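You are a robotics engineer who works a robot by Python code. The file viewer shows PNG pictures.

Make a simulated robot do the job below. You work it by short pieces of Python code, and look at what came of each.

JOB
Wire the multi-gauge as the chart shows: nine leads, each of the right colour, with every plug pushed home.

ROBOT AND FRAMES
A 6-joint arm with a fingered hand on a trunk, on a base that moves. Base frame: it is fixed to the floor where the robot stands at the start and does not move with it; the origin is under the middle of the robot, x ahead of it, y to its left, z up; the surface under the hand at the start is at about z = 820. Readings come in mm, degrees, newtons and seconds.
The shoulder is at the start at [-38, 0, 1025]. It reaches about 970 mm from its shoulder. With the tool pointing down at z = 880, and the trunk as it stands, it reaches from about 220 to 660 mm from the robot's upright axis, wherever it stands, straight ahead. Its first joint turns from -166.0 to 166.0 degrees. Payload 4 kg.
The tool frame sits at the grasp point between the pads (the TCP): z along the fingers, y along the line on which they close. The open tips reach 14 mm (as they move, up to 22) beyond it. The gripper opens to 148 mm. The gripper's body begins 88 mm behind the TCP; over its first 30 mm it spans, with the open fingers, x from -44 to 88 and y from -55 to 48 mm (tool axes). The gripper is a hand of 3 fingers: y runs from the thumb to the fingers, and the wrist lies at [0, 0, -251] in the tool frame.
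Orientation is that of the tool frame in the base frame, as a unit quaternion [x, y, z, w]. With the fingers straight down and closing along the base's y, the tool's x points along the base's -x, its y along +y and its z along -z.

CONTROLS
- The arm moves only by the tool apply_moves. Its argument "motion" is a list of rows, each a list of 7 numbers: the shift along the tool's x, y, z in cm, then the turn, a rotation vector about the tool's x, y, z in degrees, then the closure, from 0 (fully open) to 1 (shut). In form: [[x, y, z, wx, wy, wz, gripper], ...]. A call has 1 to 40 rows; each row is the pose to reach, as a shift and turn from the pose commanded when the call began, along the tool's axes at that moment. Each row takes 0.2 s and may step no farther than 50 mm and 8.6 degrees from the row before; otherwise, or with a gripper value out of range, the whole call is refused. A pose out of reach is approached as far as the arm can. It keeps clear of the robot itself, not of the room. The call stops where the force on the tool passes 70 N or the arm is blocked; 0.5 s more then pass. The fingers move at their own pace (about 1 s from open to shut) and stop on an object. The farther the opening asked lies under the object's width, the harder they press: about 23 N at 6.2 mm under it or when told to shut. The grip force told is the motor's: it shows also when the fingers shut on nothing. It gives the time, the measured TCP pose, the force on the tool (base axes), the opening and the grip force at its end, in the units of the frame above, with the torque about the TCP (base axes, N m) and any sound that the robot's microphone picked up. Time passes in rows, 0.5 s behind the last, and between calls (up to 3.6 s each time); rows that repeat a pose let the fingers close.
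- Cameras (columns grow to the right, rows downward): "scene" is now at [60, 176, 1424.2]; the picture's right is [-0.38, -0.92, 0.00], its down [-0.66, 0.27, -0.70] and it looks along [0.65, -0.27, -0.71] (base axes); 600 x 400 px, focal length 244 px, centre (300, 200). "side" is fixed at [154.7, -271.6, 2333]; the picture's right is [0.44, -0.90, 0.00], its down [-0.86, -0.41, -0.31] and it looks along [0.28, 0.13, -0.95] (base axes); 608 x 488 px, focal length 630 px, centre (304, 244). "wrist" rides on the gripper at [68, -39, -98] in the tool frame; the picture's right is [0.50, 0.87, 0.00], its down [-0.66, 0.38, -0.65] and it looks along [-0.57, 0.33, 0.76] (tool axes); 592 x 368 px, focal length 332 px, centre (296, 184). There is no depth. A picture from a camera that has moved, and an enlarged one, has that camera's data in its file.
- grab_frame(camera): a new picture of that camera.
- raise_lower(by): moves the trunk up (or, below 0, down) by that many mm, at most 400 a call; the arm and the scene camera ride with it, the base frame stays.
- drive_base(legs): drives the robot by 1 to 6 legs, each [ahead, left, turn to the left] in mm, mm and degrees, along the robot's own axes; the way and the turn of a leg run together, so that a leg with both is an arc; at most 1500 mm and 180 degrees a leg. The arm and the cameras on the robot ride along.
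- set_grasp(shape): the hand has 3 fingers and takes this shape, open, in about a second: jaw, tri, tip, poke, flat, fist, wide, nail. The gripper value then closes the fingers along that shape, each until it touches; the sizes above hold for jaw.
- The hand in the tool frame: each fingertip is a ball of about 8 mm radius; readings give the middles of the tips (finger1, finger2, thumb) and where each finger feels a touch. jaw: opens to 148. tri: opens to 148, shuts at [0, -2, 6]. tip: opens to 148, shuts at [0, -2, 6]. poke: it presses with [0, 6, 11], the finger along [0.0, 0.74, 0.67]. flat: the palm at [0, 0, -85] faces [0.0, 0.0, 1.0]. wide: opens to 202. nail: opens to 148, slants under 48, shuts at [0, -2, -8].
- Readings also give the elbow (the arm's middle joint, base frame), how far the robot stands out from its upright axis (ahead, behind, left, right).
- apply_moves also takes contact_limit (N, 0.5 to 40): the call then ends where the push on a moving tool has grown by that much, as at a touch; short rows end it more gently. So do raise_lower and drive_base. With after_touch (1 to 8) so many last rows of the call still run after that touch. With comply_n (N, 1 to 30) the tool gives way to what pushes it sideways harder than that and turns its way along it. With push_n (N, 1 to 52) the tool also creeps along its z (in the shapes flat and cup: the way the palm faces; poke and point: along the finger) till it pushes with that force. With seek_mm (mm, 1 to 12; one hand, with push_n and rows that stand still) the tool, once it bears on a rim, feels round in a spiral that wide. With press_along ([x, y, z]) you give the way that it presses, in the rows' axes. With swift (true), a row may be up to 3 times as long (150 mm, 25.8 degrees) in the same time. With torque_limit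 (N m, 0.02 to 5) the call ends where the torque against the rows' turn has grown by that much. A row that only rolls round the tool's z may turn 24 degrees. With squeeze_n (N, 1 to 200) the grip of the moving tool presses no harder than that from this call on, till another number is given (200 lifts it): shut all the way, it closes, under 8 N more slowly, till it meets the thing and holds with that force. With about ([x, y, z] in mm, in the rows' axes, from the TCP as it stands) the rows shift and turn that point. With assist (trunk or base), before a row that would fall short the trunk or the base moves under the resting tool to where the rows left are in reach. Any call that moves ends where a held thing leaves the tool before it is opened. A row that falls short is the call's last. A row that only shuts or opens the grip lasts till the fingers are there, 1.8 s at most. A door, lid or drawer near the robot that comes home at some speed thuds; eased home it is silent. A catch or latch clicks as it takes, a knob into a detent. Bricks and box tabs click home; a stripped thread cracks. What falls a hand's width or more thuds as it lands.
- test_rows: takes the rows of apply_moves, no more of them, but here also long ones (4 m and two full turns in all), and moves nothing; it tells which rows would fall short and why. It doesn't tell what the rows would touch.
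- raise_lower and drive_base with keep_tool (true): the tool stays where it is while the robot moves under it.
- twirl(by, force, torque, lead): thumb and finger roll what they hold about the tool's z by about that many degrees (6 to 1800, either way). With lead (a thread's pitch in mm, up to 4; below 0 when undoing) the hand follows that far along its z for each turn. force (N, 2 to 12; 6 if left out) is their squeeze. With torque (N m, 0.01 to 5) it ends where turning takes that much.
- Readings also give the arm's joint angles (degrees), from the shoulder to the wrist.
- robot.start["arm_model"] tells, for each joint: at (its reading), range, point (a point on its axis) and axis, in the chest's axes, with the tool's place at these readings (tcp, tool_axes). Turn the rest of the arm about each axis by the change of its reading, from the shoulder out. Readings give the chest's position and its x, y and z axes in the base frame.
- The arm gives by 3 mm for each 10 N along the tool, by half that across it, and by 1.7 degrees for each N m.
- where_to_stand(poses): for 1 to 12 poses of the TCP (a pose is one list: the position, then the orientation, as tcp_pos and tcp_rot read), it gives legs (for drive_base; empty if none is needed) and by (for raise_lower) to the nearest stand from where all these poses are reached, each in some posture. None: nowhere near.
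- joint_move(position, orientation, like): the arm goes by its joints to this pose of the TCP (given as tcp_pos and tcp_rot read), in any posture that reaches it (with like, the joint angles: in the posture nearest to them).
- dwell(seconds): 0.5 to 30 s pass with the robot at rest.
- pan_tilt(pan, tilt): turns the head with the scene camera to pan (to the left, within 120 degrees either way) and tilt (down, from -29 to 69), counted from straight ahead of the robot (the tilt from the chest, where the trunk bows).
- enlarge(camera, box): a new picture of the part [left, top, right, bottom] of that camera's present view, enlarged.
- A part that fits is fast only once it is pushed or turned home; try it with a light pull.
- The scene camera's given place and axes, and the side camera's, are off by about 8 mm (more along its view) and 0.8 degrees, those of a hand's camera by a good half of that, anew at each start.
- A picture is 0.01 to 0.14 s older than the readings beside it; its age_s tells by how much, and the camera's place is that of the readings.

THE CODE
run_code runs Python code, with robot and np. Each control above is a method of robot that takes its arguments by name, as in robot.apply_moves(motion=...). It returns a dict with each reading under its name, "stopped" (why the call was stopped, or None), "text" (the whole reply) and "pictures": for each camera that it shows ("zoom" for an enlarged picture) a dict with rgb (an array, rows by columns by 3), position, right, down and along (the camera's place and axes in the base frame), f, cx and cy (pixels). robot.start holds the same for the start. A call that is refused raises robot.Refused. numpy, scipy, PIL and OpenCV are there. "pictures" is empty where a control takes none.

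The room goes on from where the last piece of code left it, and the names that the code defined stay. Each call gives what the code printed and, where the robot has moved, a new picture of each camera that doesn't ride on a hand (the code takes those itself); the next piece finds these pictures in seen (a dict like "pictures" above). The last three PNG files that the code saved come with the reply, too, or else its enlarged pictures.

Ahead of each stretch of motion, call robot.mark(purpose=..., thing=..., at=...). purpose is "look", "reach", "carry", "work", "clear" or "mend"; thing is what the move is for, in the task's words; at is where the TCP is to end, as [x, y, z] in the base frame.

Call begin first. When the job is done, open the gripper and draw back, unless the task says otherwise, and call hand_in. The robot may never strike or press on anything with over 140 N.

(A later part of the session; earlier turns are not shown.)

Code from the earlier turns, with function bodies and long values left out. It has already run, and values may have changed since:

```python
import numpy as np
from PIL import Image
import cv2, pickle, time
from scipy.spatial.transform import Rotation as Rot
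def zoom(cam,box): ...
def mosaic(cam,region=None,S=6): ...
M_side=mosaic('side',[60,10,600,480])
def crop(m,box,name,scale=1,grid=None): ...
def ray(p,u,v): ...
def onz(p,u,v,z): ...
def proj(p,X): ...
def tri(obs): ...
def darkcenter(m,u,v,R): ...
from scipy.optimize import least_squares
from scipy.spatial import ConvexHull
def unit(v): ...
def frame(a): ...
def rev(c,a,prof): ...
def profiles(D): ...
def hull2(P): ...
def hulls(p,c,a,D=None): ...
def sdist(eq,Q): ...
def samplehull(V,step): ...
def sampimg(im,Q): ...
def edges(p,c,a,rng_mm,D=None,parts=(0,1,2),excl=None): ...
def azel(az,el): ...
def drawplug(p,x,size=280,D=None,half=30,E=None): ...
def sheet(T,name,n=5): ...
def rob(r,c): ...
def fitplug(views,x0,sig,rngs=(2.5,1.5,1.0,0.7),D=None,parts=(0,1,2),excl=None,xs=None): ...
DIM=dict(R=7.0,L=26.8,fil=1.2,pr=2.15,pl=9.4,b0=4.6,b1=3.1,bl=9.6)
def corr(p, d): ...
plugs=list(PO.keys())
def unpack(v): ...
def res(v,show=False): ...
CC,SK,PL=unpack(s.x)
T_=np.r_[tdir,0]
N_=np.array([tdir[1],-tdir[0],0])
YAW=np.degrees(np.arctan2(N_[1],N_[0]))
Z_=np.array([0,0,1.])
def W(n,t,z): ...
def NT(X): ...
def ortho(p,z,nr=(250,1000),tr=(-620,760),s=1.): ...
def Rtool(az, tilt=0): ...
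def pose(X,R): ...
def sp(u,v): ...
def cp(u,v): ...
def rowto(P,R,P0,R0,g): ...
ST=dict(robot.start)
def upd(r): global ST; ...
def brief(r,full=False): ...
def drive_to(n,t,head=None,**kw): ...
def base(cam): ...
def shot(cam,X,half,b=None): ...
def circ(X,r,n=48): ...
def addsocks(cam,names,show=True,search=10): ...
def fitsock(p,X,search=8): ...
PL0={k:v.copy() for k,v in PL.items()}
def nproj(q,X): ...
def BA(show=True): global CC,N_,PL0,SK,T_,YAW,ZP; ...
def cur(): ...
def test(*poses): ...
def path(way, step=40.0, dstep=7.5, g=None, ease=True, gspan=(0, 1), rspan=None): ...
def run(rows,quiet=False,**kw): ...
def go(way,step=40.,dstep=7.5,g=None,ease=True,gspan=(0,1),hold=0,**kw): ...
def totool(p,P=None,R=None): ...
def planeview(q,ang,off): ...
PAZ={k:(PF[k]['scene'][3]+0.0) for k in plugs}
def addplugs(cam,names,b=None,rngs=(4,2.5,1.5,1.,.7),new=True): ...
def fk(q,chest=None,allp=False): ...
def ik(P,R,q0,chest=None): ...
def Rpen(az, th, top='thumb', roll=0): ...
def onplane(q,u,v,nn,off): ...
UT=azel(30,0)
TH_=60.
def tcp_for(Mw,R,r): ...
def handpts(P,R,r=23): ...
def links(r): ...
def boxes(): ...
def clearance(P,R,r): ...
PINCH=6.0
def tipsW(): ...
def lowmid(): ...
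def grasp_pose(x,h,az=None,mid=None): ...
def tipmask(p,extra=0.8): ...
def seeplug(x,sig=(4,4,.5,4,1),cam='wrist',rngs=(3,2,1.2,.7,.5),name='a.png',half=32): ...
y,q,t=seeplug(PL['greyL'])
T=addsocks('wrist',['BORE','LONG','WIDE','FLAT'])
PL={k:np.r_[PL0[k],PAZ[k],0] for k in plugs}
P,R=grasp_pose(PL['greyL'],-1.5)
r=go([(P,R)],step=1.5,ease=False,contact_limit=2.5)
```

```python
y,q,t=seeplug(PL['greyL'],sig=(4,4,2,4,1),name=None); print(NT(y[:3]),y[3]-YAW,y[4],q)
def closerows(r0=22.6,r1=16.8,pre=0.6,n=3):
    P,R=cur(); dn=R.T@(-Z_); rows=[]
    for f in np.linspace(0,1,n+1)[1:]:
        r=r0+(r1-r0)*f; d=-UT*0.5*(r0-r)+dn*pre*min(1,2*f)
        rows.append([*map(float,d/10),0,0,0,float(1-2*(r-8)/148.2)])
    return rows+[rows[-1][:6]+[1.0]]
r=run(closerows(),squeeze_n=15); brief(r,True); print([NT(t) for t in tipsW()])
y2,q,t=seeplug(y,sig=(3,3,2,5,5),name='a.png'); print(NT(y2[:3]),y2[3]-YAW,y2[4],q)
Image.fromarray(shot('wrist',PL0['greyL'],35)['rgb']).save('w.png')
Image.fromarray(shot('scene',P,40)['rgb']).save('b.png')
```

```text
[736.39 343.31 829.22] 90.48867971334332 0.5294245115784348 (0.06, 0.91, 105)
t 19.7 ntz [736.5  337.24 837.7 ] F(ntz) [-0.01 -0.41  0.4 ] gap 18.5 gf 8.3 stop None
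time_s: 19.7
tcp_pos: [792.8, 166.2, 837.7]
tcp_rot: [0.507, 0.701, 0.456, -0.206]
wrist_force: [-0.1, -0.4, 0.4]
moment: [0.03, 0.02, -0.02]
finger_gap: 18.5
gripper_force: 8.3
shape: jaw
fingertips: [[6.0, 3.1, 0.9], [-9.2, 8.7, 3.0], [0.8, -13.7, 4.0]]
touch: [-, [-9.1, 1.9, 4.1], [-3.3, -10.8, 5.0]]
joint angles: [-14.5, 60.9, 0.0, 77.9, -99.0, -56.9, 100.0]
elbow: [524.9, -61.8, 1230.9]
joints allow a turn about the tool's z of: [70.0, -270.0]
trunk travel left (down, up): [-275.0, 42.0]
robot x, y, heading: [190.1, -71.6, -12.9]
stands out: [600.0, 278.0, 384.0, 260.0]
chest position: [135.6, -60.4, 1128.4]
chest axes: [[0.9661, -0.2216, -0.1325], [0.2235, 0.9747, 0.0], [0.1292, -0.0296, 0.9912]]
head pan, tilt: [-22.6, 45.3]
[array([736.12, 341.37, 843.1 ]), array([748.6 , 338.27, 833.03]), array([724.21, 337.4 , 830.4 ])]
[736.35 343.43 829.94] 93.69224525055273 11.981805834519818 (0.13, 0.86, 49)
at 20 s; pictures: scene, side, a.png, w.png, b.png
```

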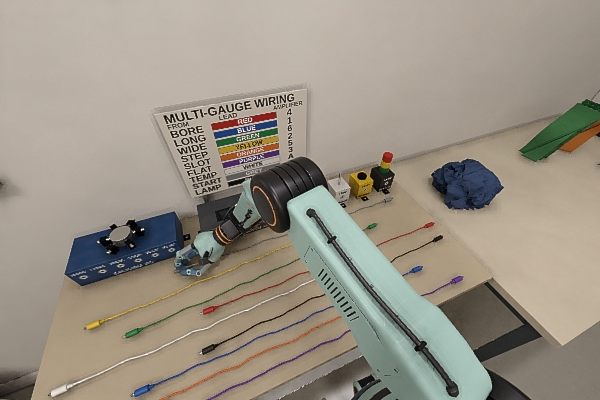

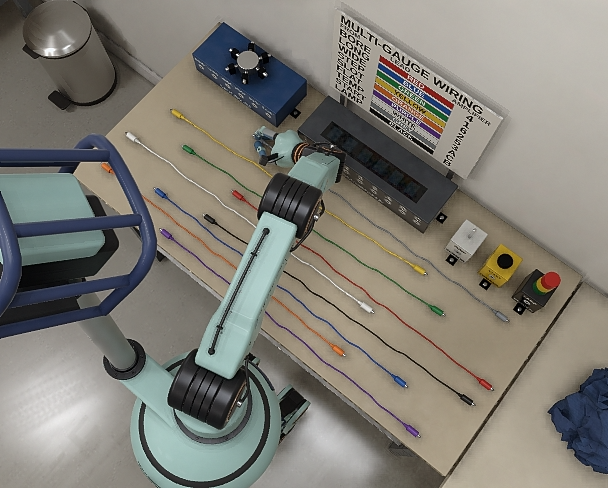

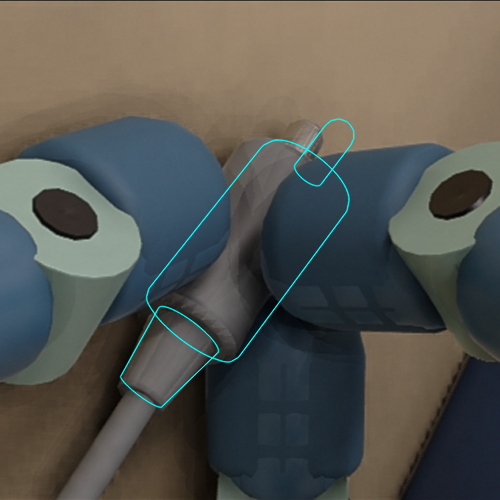

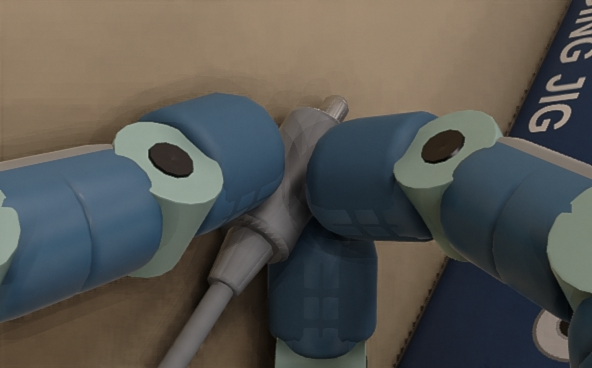

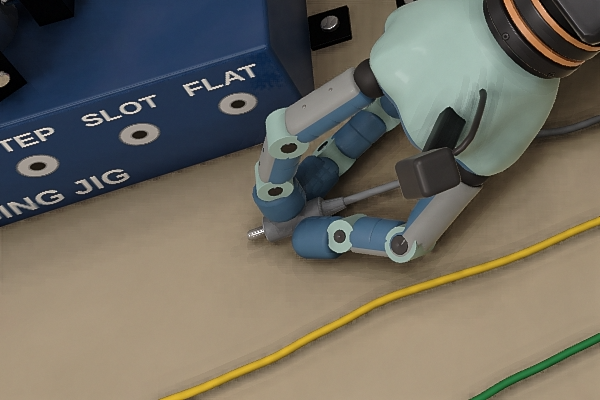

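```python
robot.mark(purpose='carry',thing='grey lead, left plug to amplifier C',at=list(map(float,SK['C']-N_*20+Z_*9)))
P,R=cur()
r=go([(P+Z_*8,R),(P+Z_*45-N_*12,R)],step=12); brief(r,True); print([NT(t) for t in tipsW()])
pw=shot('wrist',cur()[0],35); Image.fromarray(pw['rgb']).save('w.png')
ps=shot('scene',cur()[0],40); Image.fromarray(ps['rgb']).save('b.png')
```

```text
t 21.2 ntz [724.73 337.13 882.  ] F(ntz) [-0.06  0.7   0.2 ] gap 15.2 gf 10.1 stop None
time_s: 21.2
tcp_pos: [781.3, 168.7, 882.0]
tcp_rot: [0.508, 0.701, 0.456, -0.206]
wrist_force: [0.1, 0.7, 0.2]
moment: [-0.03, -0.02, 0.0]
finger_gap: 15.2
gripper_force: 10.1
shape: jaw
fingertips: [[3.4, 2.0, 0.0], [-10.2, 8.2, 5.0], [-0.7, -12.5, 5.2]]
touch: [[-2.5, 1.4, 4.1], [-8.5, 2.1, 4.6], [-3.4, -8.5, 4.8]]
joint angles: [-14.9, 54.1, 0.0, 84.0, -99.1, -56.7, 100.8]
elbow: [510.1, -60.1, 1270.7]
joints allow a turn about the tool's z of: [70.0, -270.0]
trunk travel left (down, up): [-275.0, 42.0]
robot x, y, heading: [190.1, -71.6, -12.9]
stands out: [588.0, 278.0, 383.0, 260.0]
chest position: [135.5, -60.4, 1128.4]
chest axes: [[0.9661, -0.2215, -0.1324], [0.2235, 0.9747, 0.0], [0.1291, -0.0296, 0.9912]]
head pan, tilt: [-22.6, 45.3]
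[array([724.74, 339.1 , 885.42]), array([736.87, 339.32, 875.36]), array([714.2 , 338.03, 873.5 ])]
at 21 s; pictures: scene, side, w.png, b.png
```

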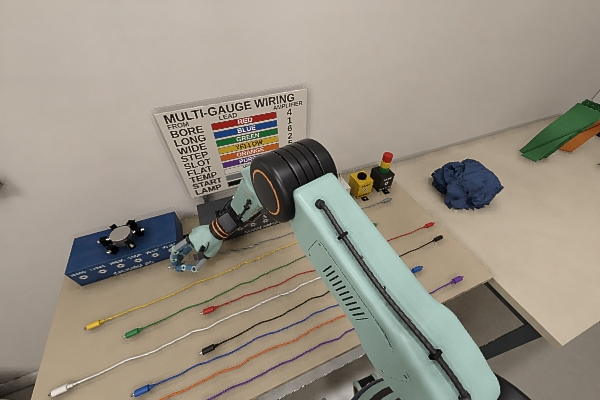

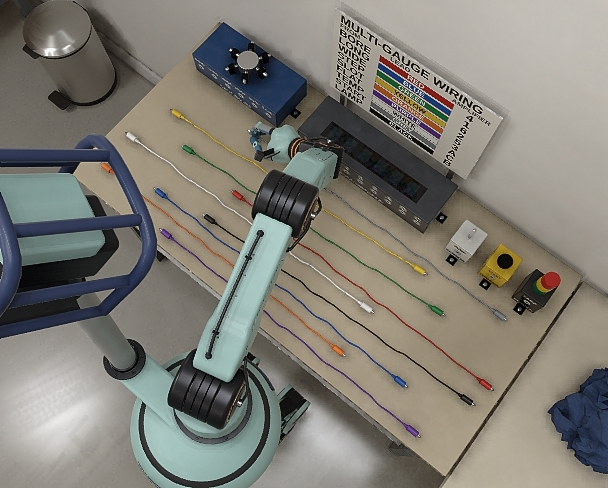

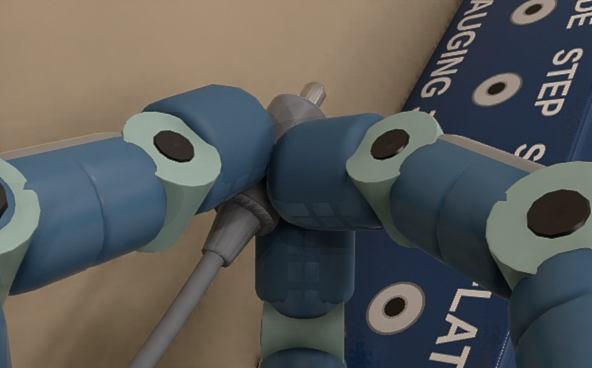

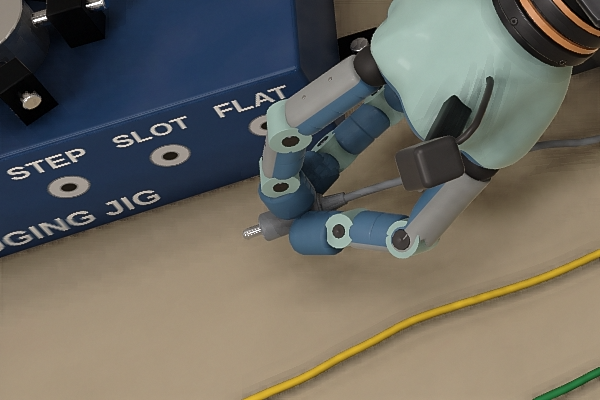

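```python
def fingerspheres():
    P,R=cur(); t=np.array(ST['fingertips']); out=[]
    for i,(a,dip) in enumerate(((30,(42.5,-12.7)),(150,(42.5,-12.7)),(-90,(35.5,-16)))):
        e=azel(a,0); k=t[i]@e-25; off=t[i]-e*(t[i]@e); off[2]-=6
        J=[t[i],e*(dip[0]+.8*k)+[0,0,dip[1]-.1*k]+off,e*(54.5+.35*k)+[0,0,-44-.25*k]+off*.5,e*35+[0,0,-95]]
        J[0]=J[0]+unit(J[1]-J[0])*4
        for (A,B),rad in zip(zip(J,J[1:]),(10.4,10.2,11.5)):
            out+=[np.r_[P+R@(A+(B-A)*f),rad] for f in np.linspace(0,1,9)]
    return np.array(out)
def occl(p,x,S=None):
    S=fingerspheres() if S is None else S; c=x[:3]; a=azel(*x[3:]); C=S[:,:3]-p['position']
    def f(Q):
        d=p['along']+np.outer((Q[:,0]-p['cx'])/p['f'],p['right'])+np.outer((Q[:,1]-p['cy'])/p['f'],p['down']); d/=np.linalg.norm(d,axis=1)[:,None]
        w=c-p['position']; da=d@a; dep=(d@w-da*(a@w))/(1-da**2)
        s=d@C.T; m2=(C**2).sum(1)-s**2; h=S[:,3]**2-m2
        return ((h>0)&(s-np.sqrt(np.maximum(h,0))<dep[:,None])).any(1)
    return f
def fitplug2(views,x0,sig,rngs=(2.5,1.5,1.0,.7,.5),xs=None,wts=None,extra=None):
    x0=np.array(x0,float); x=x0.copy() if xs is None else np.array(xs,float); sig=np.array(sig,float); S=fingerspheres()
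    wts=wts or [1]*len(views)
    for rg in rngs:
        E=[edges(p,x[:3],azel(*x[3:]),rg,None,(0,1,2),occl(p,x,S)) for p in views]; xb=x.copy()
        def res(dy):
            y=xb+dy; r=[]
            for p,(e,k),w in zip(views,E,wts):
                H=hulls(p,y[:3],azel(*y[3:]))
                for i,Q,g in e:
                    if len(Q): r.append(rob(sdist(H[i][1],Q)/0.2/k,max(1,rg))*.5*w)
            return np.concatenate(r+[(y-x0)/sig]+([extra(y)] if extra else []))
        dy=np.zeros(5)
        for it in range(6):
            r=res(dy); J=np.stack([(res(dy+np.eye(5)[i]*h)-r)/h for i,h in enumerate([.02,.02,.02,.1,.1])],1)
            st=-np.linalg.solve(J.T@J+1e-3*np.eye(5),J.T@r); dy+=st
            if np.abs(st).max()<.01: break
        x=xb+dy
    qs=[]
    for p,(e,k) in zip(views,E):
        H=hulls(p,x[:3],azel(*x[3:])); d=[np.abs(sdist(H[i][1],Q)/k) if len(Q) else np.zeros(0) for i,Q,g in e]
        qs.append([(int((v<.25).sum()),len(v)) for v in d])
    return x,qs,E,np.sqrt(np.diag(np.linalg.inv(J.T@J)))
def drawfit(p,x,E=None,size=450,half=30):
    t=drawplug(p,x,size=size,half=half)
    if E is not None:
        c=x[:3]; k=p['f']/((c-p['position'])@p['along']); uv=proj(p,c); s=size/(2*half*k)
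        for i,Q,g in E[0]:
            for q in Q: cv2.circle(t,tuple(int(v) for v in ((q-uv)*s+size/2-.5)*16),24,(255,0,255),-1,cv2.LINE_AA,4)
    return t
A=tri([(pw,315,91),(ps,249,234.5)]); B=tri([(pw,214,256),(ps,343,200)]); print(NT(A),NT(B),np.linalg.norm(A-B))
a=unit(A-B); x0=np.r_[A-a*(13.4+7.3),np.degrees(np.arctan2(a[1],a[0])),np.degrees(np.arcsin(a[2]))]
x,qs,E,sdv=fitplug2([pw,ps],x0,[3,3,3,5,5]); print(NT(x[:3]),x[3]-YAW,x[4],qs,sdv)
xw,qs,Ew,sdv=fitplug2([pw],x0,[3,3,3,5,5]); print(NT(xw[:3]),xw[3]-YAW,xw[4],qs,sdv)
sheet([drawfit(pw,x,E[0]),drawfit(ps,x,E[1]),drawfit(pw,xw,Ew[0])],'a.png',3)
P,R=cur()
for t in ST['touch']:
    X=P+R@np.array(t)-xw[:3]; a,e1,e2=frame(azel(*xw[3:])); print('touch: along, left, up',X@a,X@e1,X@e2)
```

```text
[723.38 365.17 870.61] [731.85 324.32 861.6 ] 42.67474222036781
[729.73 347.34 863.31] 108.91146409082263 18.83478074213373 [[(6, 10), (9, 24), (19, 19)], [(38, 39), (28, 29), (11, 11)]] [0.31 0.15 0.38 1.21 1.36]
[728.01 345.34 866.56] 102.44234164208618 11.574021138278361 [[(8, 12), (20, 21), (19, 19)]] [0.8  0.67 0.94 1.24 1.58]
touch: along, left, up -2.48943262881514 2.015404519377598 12.876865188240536
touch: along, left, up -5.987880530224601 -1.1103384689769467 9.038819715362925
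touch: along, left, up -4.134209307167901 10.443352489212861 7.819751120306626
at 21 s; pictures: a.png
```

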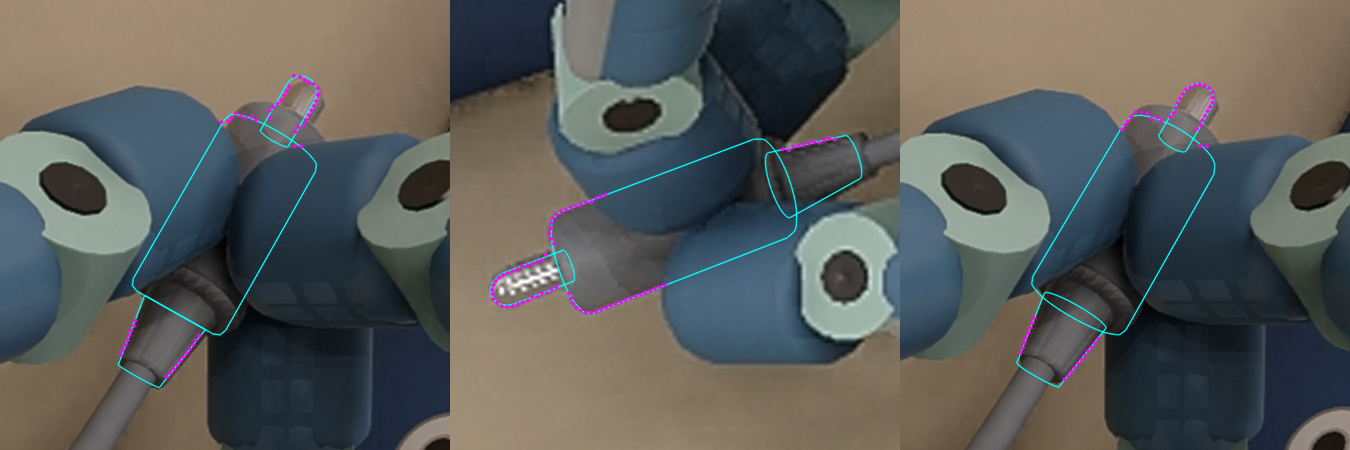

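```python
def touchesW():
    P,R=cur(); return [P+R@np.array(t) for t in ST.get('touch',[]) if t is not None and not isinstance(t,str)]
print(ST['touch'])
def touchres(Tw,rad=6.0,s=.4):
    def f(y):
        a=azel(*y[3:]); return np.array([(np.linalg.norm(np.cross(t-y[:3],a))-rad)/s for t in Tw])
    return f
P,R=cur(); Tw=touchesW()
a=azel(PAZ['greyL'],0); x0=np.r_[(Tw[1]+Tw[2])/2+a*7-Z_*.5,PAZ['greyL'],0]
res_=[]
for daz in(-5,0,5):
  for de in(-5,3,10):
    xs=x0+[0,0,0,daz,de]
    x,qs,E,sdv=fitplug2([pw],x0,[2,2,2,8,8],xs=xs,extra=touchres(Tw)); print(NT(x[:3]),round(x[3]-YAW,1),round(x[4],1),qs,sdv); res_.append((sum(a for a,b in qs[0]),x,E))
n,x,E=max(res_,key=lambda v:v[0])
sheet([drawfit(pw,x,E[0],700),drawfit(ps,x,None,700)],'a.png',2)
```

```text
[[-2.5, 1.4, 4.1], [-8.5, 2.1, 4.6], [-3.4, -8.5, 4.8]]
[724.33 343.03 872.51] 93.5 1.3 [[(20, 20), (10, 14), (15, 15)]] [0.26 0.28 0.31 0.85 1.18]
[724.44 343.08 872.81] 93.6 3.1 [[(14, 20), (11, 16), (15, 15)]] [0.26 0.29 0.31 0.87 1.17]
[725.24 343.72 873.65] 90.1 4.5 [[(14, 20), (11, 14), (12, 13)]] [0.28 0.33 0.32 0.84 1.27]
[724.32 343.   872.51] 93.5 1.4 [[(21, 21), (12, 14), (15, 15)]] [0.26 0.26 0.3  0.8  1.09]
[724.33 343.01 872.5 ] 93.5 1.4 [[(20, 20), (11, 14), (15, 15)]] [0.26 0.28 0.3  0.81 1.1 ]
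[724.15 342.28 873.26] 101.4 13.6 [[(11, 17), (16, 23), (18, 20)]] [0.25 0.28 0.29 1.21 1.57]
[724.55 343.4  872.63] 94.0 -2.8 [[(20, 21), (13, 13), (14, 16)]] [0.27 0.3  0.32 0.81 1.06]
[724.21 342.5  872.93] 98.3 8.7 [[(14, 19), (12, 19), (17, 17)]] [0.25 0.3  0.29 1.1  1.45]
[724.04 342.13 873.37] 104.0 16.8 [[(13, 17), (15, 24), (19, 20)]] [0.25 0.27 0.29 1.37 1.73]
at 21 s; pictures: a.png
```

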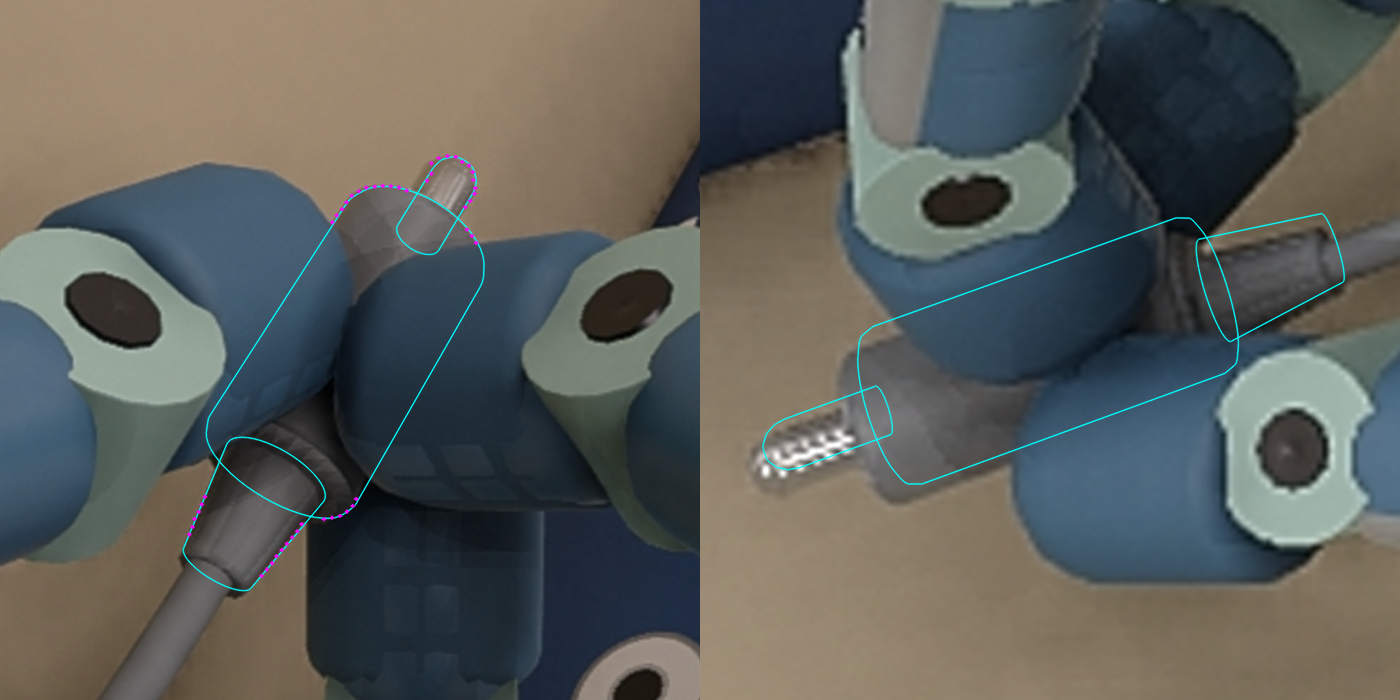

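```python
def inhand(x):
    P,R=cur(); return R.T@(x[:3]-P),R.T@azel(*x[3:])
def fromhand(H):
    P,R=cur(); a=R@H[1]; return np.r_[P+R@H[0],np.degrees(np.arctan2(a[1],a[0])),np.degrees(np.arcsin(a[2]))]
HP=inhand(x); print(HP)
TIP=DIM['L']/2+DIM['pl']
def align(H,R0=None):
    R0=Rpen(YAW,TH_,'f1') if R0 is None else R0; a=R0@H[1]; v=np.cross(a,N_)
    return Rot.from_rotvec(unit(v)*np.arcsin(np.linalg.norm(v))).as_matrix()@R0 if np.linalg.norm(v)>1e-6 else R0
def pose_tip(H,Xtip,R): return Xtip-R@(H[0]+H[1]*TIP),R
Pf,Rf=pose_tip(HP,SK['C']-N_*14+Z_*25,align(HP))
way=[(W(715,290,905),Rpen(YAW+80,TH_,'f1')),(W(715,100,925),Rpen(YAW+40,TH_,'f1')),(W(730,-70,920),Rpen(YAW+6,TH_,'f1')),(Pf,Rf)]
rows=path(way,step=28,dstep=6); print(len(rows),robot.test_rows(motion=rows)['text'])
r=run(rows); brief(r,True)
Image.fromarray(base('wrist')['rgb']).save('w.png')
Image.fromarray(zoom('side',[230,110,540,350])['rgb']).save('a.png')
```

```text
(array([-4.45, -2.88,  9.83]), array([0.47, 0.22, 0.85]))
20 every row is in reach
fingertips at the last pose, as now bent (base frame): [[705.0, -284.0, 900.0], [701.0, -295.0, 891.0], [707.0, -273.0, 889.0]]
t 25.8 ntz [ 748.61 -121.83  898.9 ] F(ntz) [ 0.34 -1.05  0.8 ] gap 13.3 gf 7.1 stop None
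time_s: 25.8
tcp_pos: [703.2, -284.2, 898.9]
tcp_rot: [0.865, 0.109, 0.451, 0.19]
wrist_force: [0.1, -1.1, 0.8]
moment: [0.03, -0.02, -0.02]
finger_gap: 13.3
gripper_force: 7.1
shape: jaw
fingertips: [[5.0, 3.3, 2.3], [-10.6, 6.6, 5.3], [-0.7, -12.5, 5.2]]
touch: [-, [-11.0, 0.2, 6.6], [-4.0, -8.9, 6.4]]
joint angles: [12.3, 36.7, 0.0, 128.5, -11.4, -51.7, 63.4]
elbow: [429.0, -181.6, 1366.1]
joints allow a turn about the tool's z of: [110.0, -230.0]
trunk travel left (down, up): [-275.0, 42.0]
robot x, y, heading: [190.1, -71.6, -12.9]
stands out: [567.0, 278.0, 357.0, 260.0]
chest position: [135.6, -60.4, 1128.4]
chest axes: [[0.9661, -0.2215, -0.1325], [0.2235, 0.9747, 0.0], [0.1291, -0.0296, 0.9912]]
head pan, tilt: [-22.6, 45.3]
at 26 s; pictures: scene, side, w.png, a.png
```

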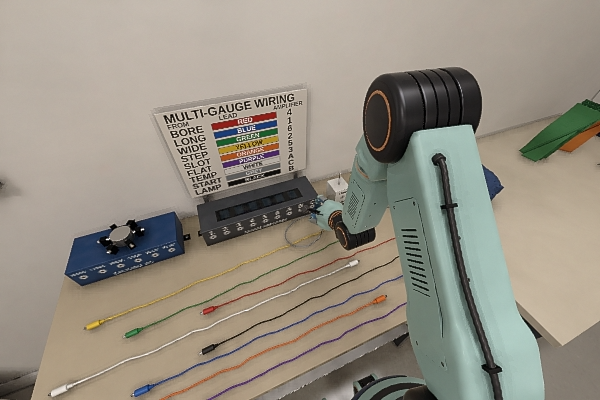

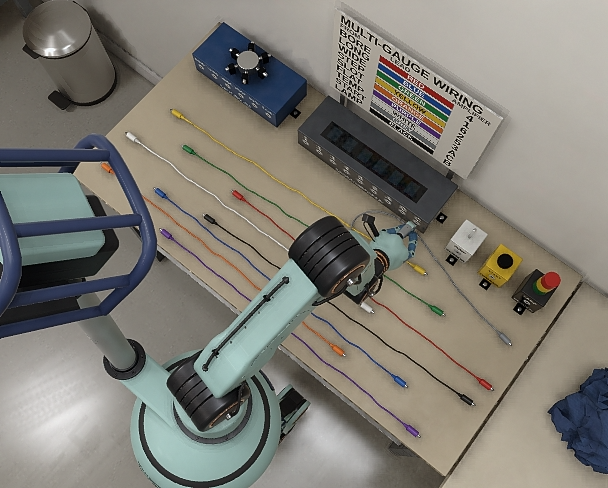

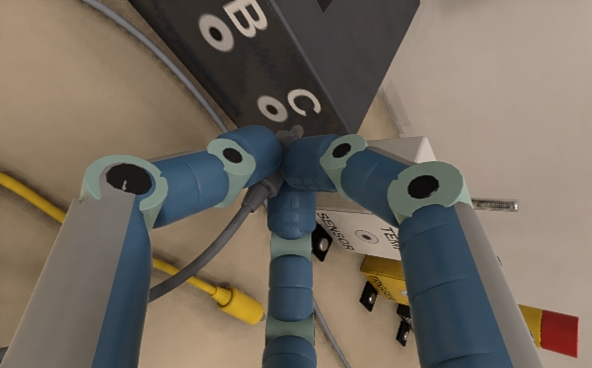

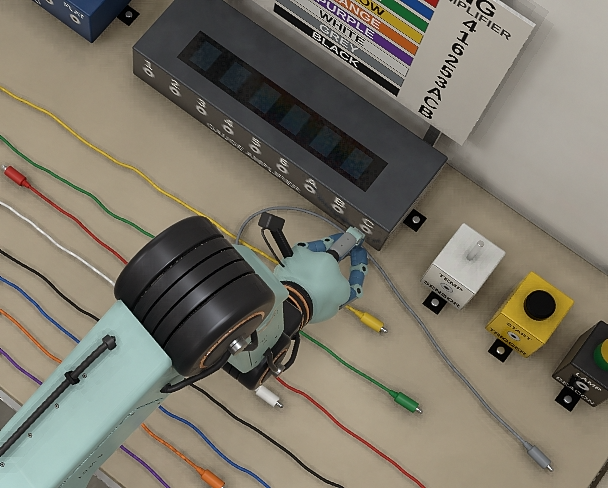

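```python
def multifit(views,x0,Tw,dazs=(-12,-6,0,6,12),dels=(-20,-12,-5,3,10),rad=6.,show=True):
    out=[]; mid=(Tw[-1]+Tw[-2])/2 if len(Tw)>=2 else x0[:3]
    s0=(x0[:3]-mid)@azel(*x0[3:])
    for daz in dazs:
        for de in dels:
            xs=x0+[0,0,0,daz,de]; xs[:3]=x0[:3]+(azel(*xs[3:])-azel(*x0[3:]))*s0
            try: x,qs,E,sdv=fitplug2(views,x0,[3,3,3,15,15],xs=xs,extra=touchres(Tw,rad),rngs=(2.,1.2,.7,.5))
            except Exception as e: continue
            g=sum(a for q in qs for a,b in q); n=sum(b for q in qs for a,b in q); out.append((g-.5*(n-g),x,E,qs,sdv))
    out.sort(key=lambda v:-v[0])
    if show:
        for o in out[:4]: print(o[0],NT(o[1][:3]),round(o[1][3]-YAW,1),round(o[1][4],1),o[3],'tip',NT(o[1][:3]+azel(*o[1][3:])*TIP))
    return out[0]
x0=fromhand(HP); Tw=touchesW(); print([NT(t) for t in Tw])
pw=shot('wrist',x0[:3],35); ps=shot('scene',x0[:3],35); pd=shot('side',x0[:3],35)
t=time.time(); o=multifit([pw],x0,Tw); x=o[1]; print(time.time()-t)
sheet([drawfit(pw,x,o[2][0],500),drawfit(ps,x,None,500),drawfit(pd,x,None,500)],'a.png',3); Image.fromarray(pw['rgb']).save('w.png')
```

```text
[array([ 749.05, -127.54,  887.42]), array([ 750.24, -116.2 ,  888.81])]
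38.5 [ 754.03 -120.82  890.84] 11.9 19.2 [[(12, 16), (21, 26), (12, 16)]] tip [ 775.1  -116.37  898.36]
35.0 [ 753.43 -120.8   888.5 ] 15.1 6.2 [[(8, 15), (17, 23), (18, 21)]] tip [ 775.31 -114.88  890.96]
33.5 [ 753.79 -122.67  889.1 ] -11.8 15.3 [[(20, 22), (9, 11), (8, 11)]] tip [ 775.32 -127.17  895.12]
33.5 [ 753.39 -120.79  888.53] 15.4 6.1 [[(11, 15), (14, 23), (17, 21)]] tip [ 775.25 -114.78  890.97]
8.795473575592041
at 26 s; pictures: a.png, w.png
```

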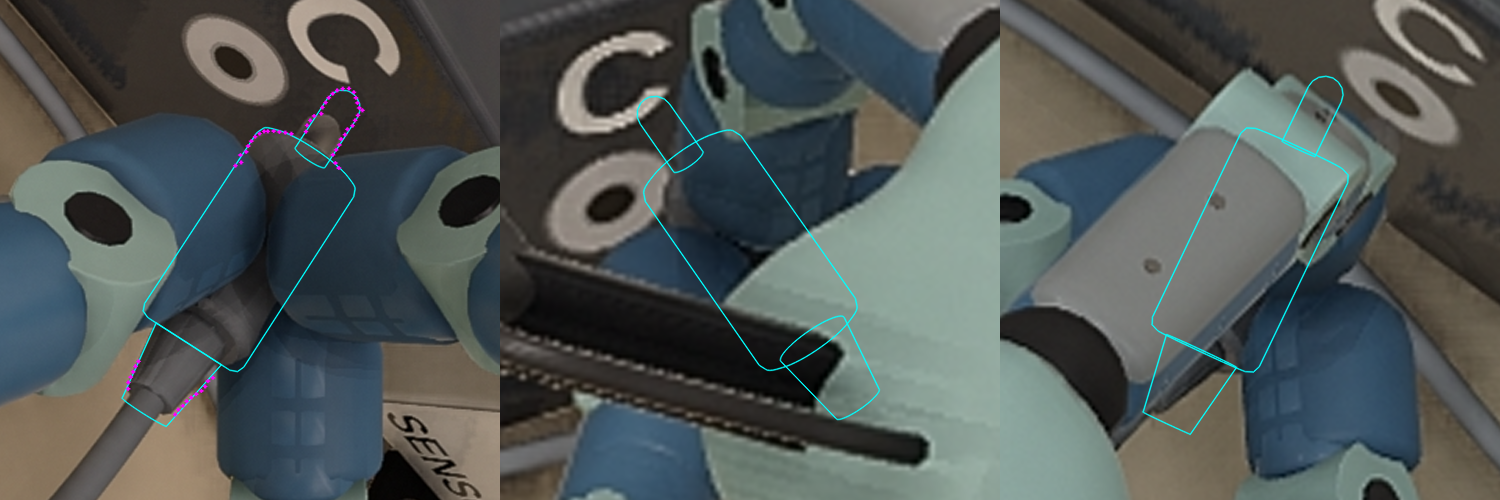

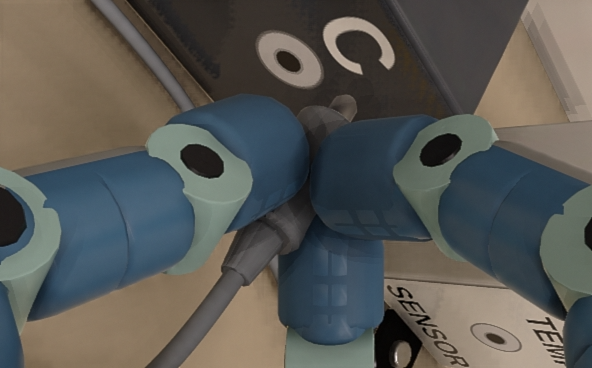

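```python
def big(p,X,half=30,size=900,gam=.6):
    k=p['f']/((X-p['position'])@p['along']); uv=proj(p,X); s=size/(2*half*k)
    M=np.array([[s,0,size/2-s*(uv[0]-.5)-.5],[0,s,size/2-s*(uv[1]-.5)-.5]])
    q=dict(p); t=cv2.warpAffine(p['rgb'],M,(size,size),flags=cv2.INTER_CUBIC)
    q['rgb']=t; q['f']=p['f']*s; q['cx']=(p['cx']-uv[0])*s+size/2; q['cy']=(p['cy']-uv[1])*s+size/2
    return q,(255*np.clip((t/255.)**gam*1.5-.25,0,1)).astype(np.uint8)
pw=shot('wrist',x0[:3]-N_*2,23); qb_,im=big(pw,x0[:3]-N_*2,25); Image.fromarray(im).save('a.png')
Image.fromarray(ortho(corr(mosaic('side',[330,200,560,400]),CC['side']),826,nr=(500,900),tr=(-560,100),s=1.6)).save('b.png')
```

```text
at 26 s; pictures: a.png, b.png
```

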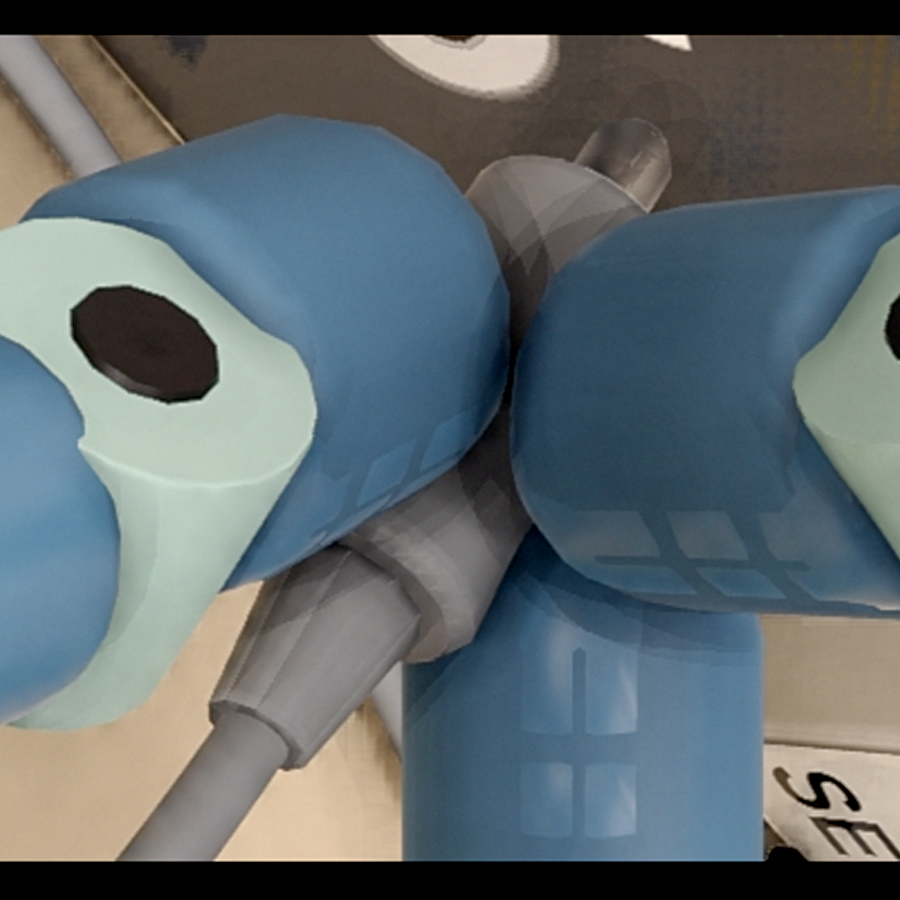

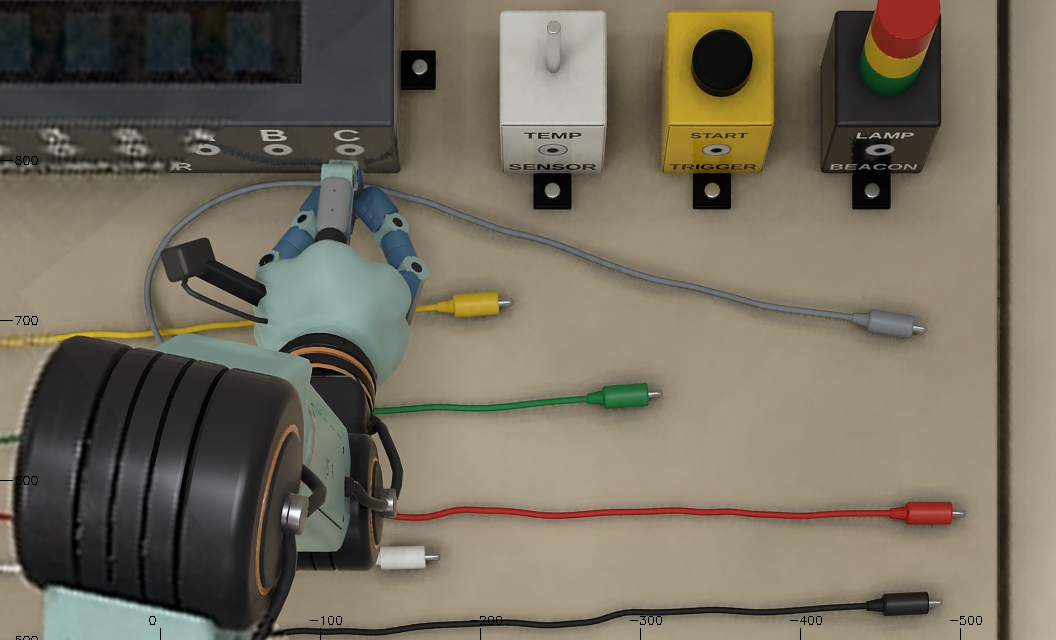

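```python
def kpfit(q,tip,boot,x0,Tw,rad=6.):
    def res(y):
        a=azel(*y[3:]); k=q['f']/((y[:3]-q['position'])@q['along'])
        return np.r_[(proj(q,y[:3]+a*(TIP-DIM['pr']))-tip)/k/.2,(proj(q,y[:3]-a*(DIM['L']/2+DIM['bl']))-boot)/k/.2,touchres(Tw,rad)(y),(y-x0)/[3,3,3,20,20]]
    return least_squares(res,x0).x
xk=kpfit(qb_,(632,155),(257,734),x0,Tw); print(NT(xk[:3]),xk[3]-YAW,xk[4])
x,qs,E,sdv=fitplug2([pw],xk,[3,3,3,15,15],extra=touchres(Tw),rngs=(.8,.6,.4)); print(NT(x[:3]),x[3]-YAW,x[4],qs,sdv,NT(x[:3]+azel(*x[3:])*TIP))
qb_['rgb']=im
sheet([drawfit(qb_,xk,None,750,25),drawfit(pw,x,E[0],750,25)],'a.png',2)
```

```text
[ 755.48 -122.02  888.45] -1.4907168906700257 0.6211277605277913
[ 756.07 -122.09  888.38] -1.9899998256408722 -0.27987268758865036 [[(16, 17), (12, 14), (11, 11)]] [0.33 0.31 0.34 0.8  1.2 ] [ 778.86 -122.88  888.27]
at 26 s; pictures: a.png
```

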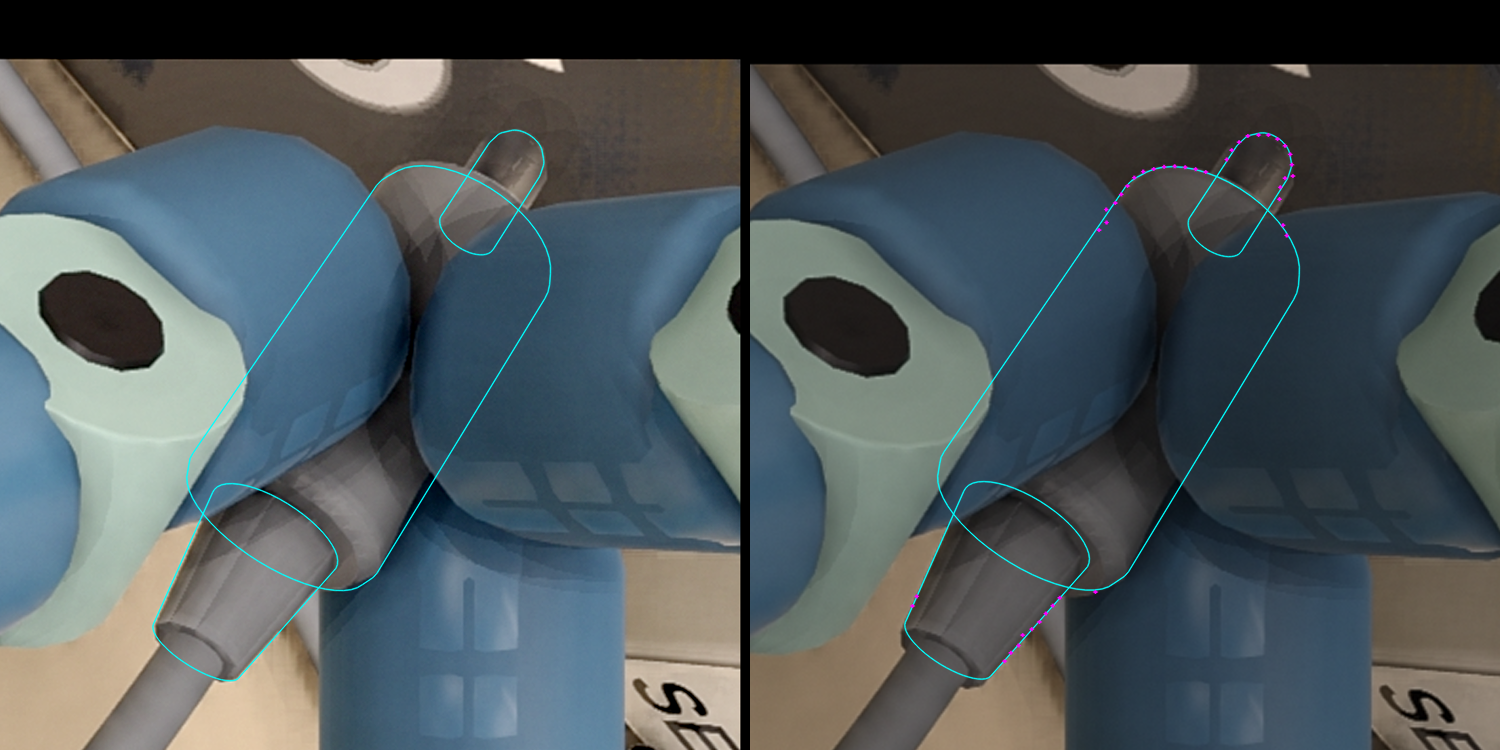

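```python
HP=inhand(x)
def seesock(k,show=True):
    p=shot('wrist',SK[k],16); X,sc,out,vis=fitsock(p,SK[k],4)
    if show: print('socket',k,NT(X),'d',NT(X-SK[k])[1:],round(sc,2),out[0],out[1])
    return X,sc,out
addsocks('wrist',['B','C','TEMP']); BA(False); print(CC['wrist'],NT(SK['C']))
Xs,sc,out=seesock('C')
Pf,Rf=pose_tip(HP,Xs-N_*4,align(HP))
r=go([((cur()[0]+Pf)/2-N_*2,Rf),(Pf,Rf)],step=10); print(ST.get('touch'))
x0=fromhand(HP); Tw=touchesW(); pw=shot('wrist',x0[:3]+N_*3,30)
x,qs,E,sdv=fitplug2([pw],x0,[1,1,1,4,4],extra=touchres(Tw),rngs=(1.,.7,.4)); print(NT(x[:3]),x[3]-YAW,x[4],qs,'tip',NT(x[:3]+azel(*x[3:])*TIP))
Xs2,sc,out=seesock('C')
sheet([drawfit(pw,x,E[0],750,30)],'a.png',1)
```

```text
wrist B d(t,z) [0.62 1.39] 0.95 [-0.62 -1.39  3.25  1.  ] [-0.69 -1.9   8.34  1.  ] True
wrist C d(t,z) [0.35 1.33] 0.95 [-0.35 -1.33  3.25  1.  ] [-0.55 -1.83  8.34  1.  ] True
wrist TEMP d(t,z) [-0.71  1.22] 0.94 [ 0.71 -1.22  3.27  1.  ] [ 0.04 -1.62  8.26  1.  ] True
[ 4.03 -0.3  -3.29  0.44 -0.25 -0.15] [ 791.86 -119.96  861.95]
socket C [ 791.86 -120.11  862.99] d [-0.15  1.04] 0.95 [ 0.15 -1.04  3.25  1.  ] [-0.06 -1.54  8.29  1.  ]
t 27.3 ntz [ 758.16 -119.84  871.  ] F(ntz) [ 0.49  0.11 -0.3 ] gap 14.1 gf 6.1 stop None
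[None, [-11.4, 1.3, 6.5], [-4.5, -9.5, 6.4]]
[ 765.05 -120.3   860.4 ] 0.6215674220860361 -0.3766603775554546 [[(10, 14), (12, 14), (12, 13)]] tip [ 787.85 -120.06  860.25]
socket C [ 791.86 -120.8   862.98] d [-0.85  1.02] 0.95 [ 0.85 -1.02  3.23  1.  ] [ 0.63 -1.44  8.26  0.94]
at 28 s; pictures: scene, side, a.png
```

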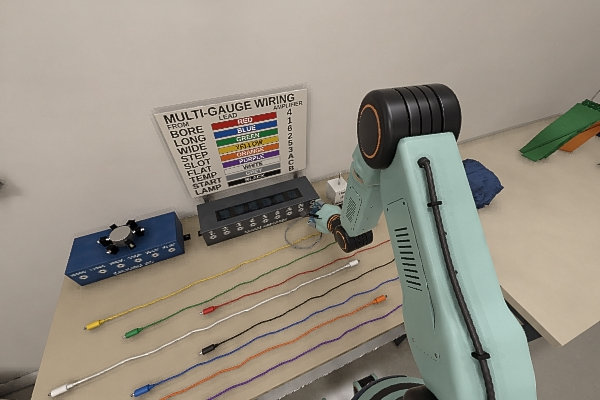

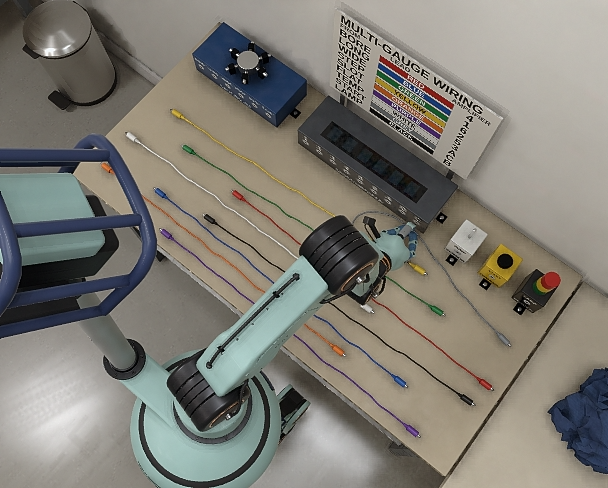

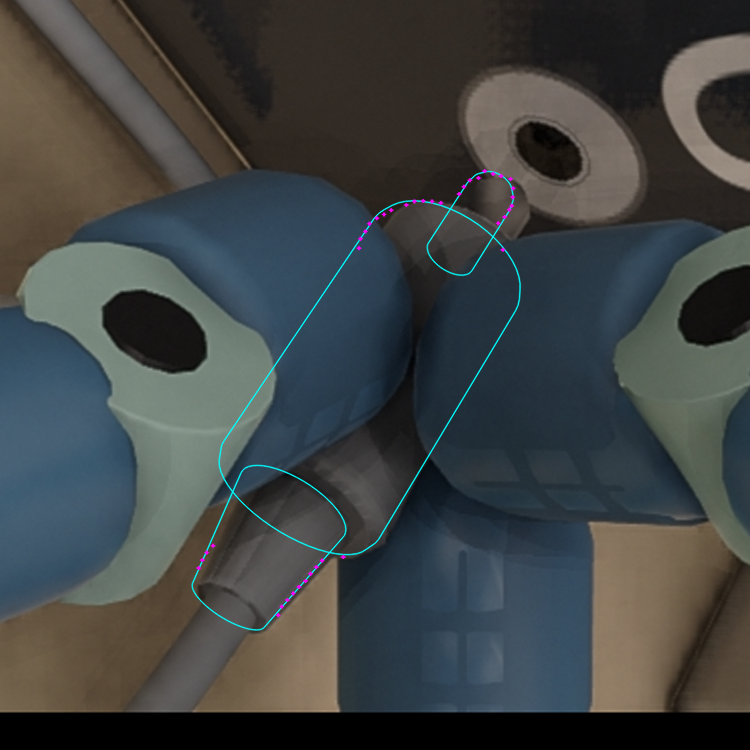

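```python
DIM=dict(R=7.0,L=26.8,fil=1.1,pr=2.25,pl=9.4,b0=4.6,b1=3.2,bl=9.9)
def feats(p,x,S=None,D=None,step=.6):
    # edge points of the plug as seen from p: 3D points in the plug's frame, image normals, part ids
    D=D or DIM; c=x[:3]; a,e1,e2=frame(azel(*x[3:])); B=np.stack([a,e1,e2],1); k=p['f']/((c-p['position'])@p['along'])
    P3=[rev(c,a,pr) for pr in profiles(D)]; P2=[proj(p,v) for v in P3]; Hs=[ConvexHull(v) for v in P2]; X=[];Nn=[];I=[]
    behind=(c-p['position'])@a>0
    for i in range(3):
        V3=P3[i][Hs[i].vertices]; V2=P2[i][Hs[i].vertices]; W2=np.vstack([V2,V2[:1]]); W3=np.vstack([V3,V3[:1]])
        s=np.r_[0,np.cumsum(np.linalg.norm(np.diff(W2,axis=0),axis=1))]; st=k*step*(.6 if i==1 else 1); ss=np.arange(0,s[-1],st)
        f=lambda u,Wv:np.stack([np.interp(u%s[-1],s,Wv[:,j]) for j in range(Wv.shape[1])],1)
        Q3=f(ss,W3); Q2=proj(p,Q3); T=f(ss+st*.5,W2)-f(ss-st*.5,W2); T/=np.linalg.norm(T,axis=1)[:,None]; ok=np.ones(len(ss),bool)
        sa=(Q3-c)@a
        if i==0:
            ok&=sdist(Hs[2].equations,Q2)>k*.3 if behind else sdist(Hs[1].equations,Q2)>k*.3
        if i==1: ok&=(sdist(Hs[0].equations,Q2)>k*.4) if behind else sa>D['L']/2+.5
        if i==2:
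            ok&=(sa<-D['L']/2-.6)&(sa>-D['L']/2-D['bl']+.2)
            if not behind: ok&=sdist(Hs[0].equations,Q2)>k*.4
        X.append(Q3[ok]);Nn.append(np.stack([T[:,1],-T[:,0]],1)[ok]);I.append(np.full(ok.sum(),i))
    if behind:
        v=p['position']-c; v=unit(v-a*(v@a)); w=np.cross(a,v)
        for sa,rr,span,n in((-D['L']/2-D['bl'],D['b1']-.1,75,12),(-D['L']/2,D['b0'],70,12)):
            ph=np.radians(np.linspace(-span,span,n)); g=lambda ph:c+a*sa+rr*(np.outer(np.cos(ph),v)+np.outer(np.sin(ph),w))
            T=proj(p,g(ph+.01))-proj(p,g(ph)); T/=np.linalg.norm(T,axis=1)[:,None]
            X.append(g(ph));Nn.append(np.stack([T[:,1],-T[:,0]],1));I.append(np.full(n,3 if rr<4 else 4))
    X=np.vstack(X);Nn=np.vstack(Nn);I=np.concatenate(I); Q=proj(p,X); h,w_=p['rgb'].shape[:2]
    ok=(Q[:,0]>4)&(Q[:,1]>4)&(Q[:,0]<w_-4)&(Q[:,1]<h-4)
    if S is not None:
        d=X-p['position']; dep=np.linalg.norm(d,axis=1); d/=dep[:,None]; C=S[:,:3]-p['position']; s=d@C.T; hh=S[:,3]**2-((C**2).sum(1)-s**2)
        ok&=~((hh>0)&(s-np.sqrt(np.maximum(hh,0))<dep[:,None])&(s<dep[:,None]+3)).any(1)
    return ((X-c)@B)[ok],Nn[ok],I[ok],k
def gradimgs(p,sig):
    L=np.log(p['rgb'].astype(np.float32)+12); L=cv2.GaussianBlur(L,(0,0),sig)
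    gx=cv2.Sobel(L,cv2.CV_32F,1,0)/8*sig*2.5; gy=cv2.Sobel(L,cv2.CV_32F,0,1)/8*sig*2.5
    return np.dstack([(gx*gx).sum(2),(gx*gy).sum(2),(gy*gy).sum(2)])
def framesv(az,el):
    az,el=np.radians(az),np.radians(el); a=np.stack([np.cos(az)*np.cos(el),np.sin(az)*np.cos(el),np.sin(el)],1)
    e1=np.stack([-np.sin(az),np.cos(az),0*az],1); return np.stack([a,e1,np.cross(a,e1)],1)
def escore(p,G,F,Xs,g0=.15):
    Lp,Nn,I,k=F; Pw=Xs[:,None,:3]+Lp@framesv(Xs[:,3],Xs[:,4]); Q=proj(p,Pw)
    v=cv2.remap(G,(Q[...,0]-.5).astype(np.float32),(Q[...,1]-.5).astype(np.float32),cv2.INTER_LINEAR)
    gn=v[...,0]*Nn[:,0]**2+2*v[...,1]*Nn[:,0]*Nn[:,1]+v[...,2]*Nn[:,1]**2; tot=v[...,0]+v[...,2]+1e-6
    g=np.sqrt(np.maximum(gn,0)); return g/(g+g0)*(gn/tot)**3
def densefit(views,x0,sig,Tw=(),rad=6.,useS=True,seed=0,n=5000,pivot=-7.,pw_=1.):
    rng=np.random.default_rng(seed); x0=np.array(x0,float); sig=np.array(sig,float); S=fingerspheres() if useS else None
    def toX(U):
        X=U.copy(); X[:,:3]-=framesv(U[:,3],U[:,4])[:,0]*pivot; return X
    u0=x0.copy(); u0[:3]+=azel(*x0[3:])*pivot
    def prior(U,X):
        c=(((U-u0)/sig)**2).sum(1); A=framesv(X[:,3],X[:,4])[:,0]
        for t in Tw: c+=((np.linalg.norm(np.cross(t-X[:,:3],A),axis=1)-rad)/.35)**2
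        return c*.5*pw_
    U=u0+rng.normal(size=(n*4,5))*sig; best=x0
    for it,(bl,jit) in enumerate(((.55,.45),(.45,.3),(.35,.2),(.25,.12),(.18,.07),(.13,.04),(.12,.02),(.12,.01))):
        X=toX(U); sc=-prior(U,X); Fs=[feats(p,best,S) for p in views]
        for p,F in zip(views,Fs):
            if len(F[0]): G=gradimgs(p,max(.9,bl*F[3])); sc+=escore(p,G,F,X).sum(1)
        o=np.argsort(-sc)[:max(12,200>>it)]; best=X[o[0]]; El=U[o]
        U=np.vstack([El,El[rng.integers(len(El),size=n)]+rng.normal(size=(n,5))*np.minimum(sig,[1.5,1.5,1.5,6,6])*jit+(El[rng.integers(len(El),size=n)]-El[rng.integers(len(El),size=n)])*rng.random((n,1))*.6])
    q=[]
    for p,F in zip(views,Fs):
        e=escore(p,gradimgs(p,max(.9,.12*F[3])),F,best[None])[0] if len(F[0]) else np.zeros(0); q.append([(int((e[F[2]==i]>.25).sum()),int((F[2]==i).sum())) for i in range(5)])
    return best,round(float(sc[o[0]]),1),q
def showfit(p,x,size=600,half=27,useS=True):
    q,im=big(p,x[:3],half,size); Lp,Nn,I,k=feats(q,x,fingerspheres() if useS else None,step=1.); a,e1,e2=frame(azel(*x[3:]))
    for u in proj(q,x[:3]+Lp@np.stack([a,e1,e2])): cv2.circle(im,tuple(int(v) for v in (u-.5)*16),20,(255,0,255),-1,cv2.LINE_AA,4)
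    return im
def rep(x): return f"c {NT(x[:3])} az {x[3]-YAW:.1f} el {x[4]:.1f} tip {NT(x[:3]+azel(*x[3:])*TIP)}"
t=time.time()
for s in range(3):
    x,sc,q=densefit([pw],x0,[1.2,1.2,1.2,6,6],Tw,seed=s); print(rep(x),sc,q)
print(time.time()-t)
Image.fromarray(showfit(pw,x,800)).save('a.png')
```

```text
c [ 765.09 -120.66  861.47] az -0.6 el 0.5 tip [ 787.89 -120.89  861.68] 49.3 [[(31, 41), (19, 30), (20, 22), (11, 12), (4, 7)]]
c [ 765.11 -120.66  861.46] az -0.5 el 0.5 tip [ 787.91 -120.88  861.68] 48.6 [[(30, 40), (19, 30), (20, 22), (11, 12), (4, 7)]]
c [ 765.1  -120.68  861.44] az -0.6 el 0.6 tip [ 787.9  -120.9   861.67] 48.6 [[(30, 40), (19, 30), (20, 22), (11, 12), (4, 7)]]
3.688323497772217
at 28 s; pictures: a.png
```

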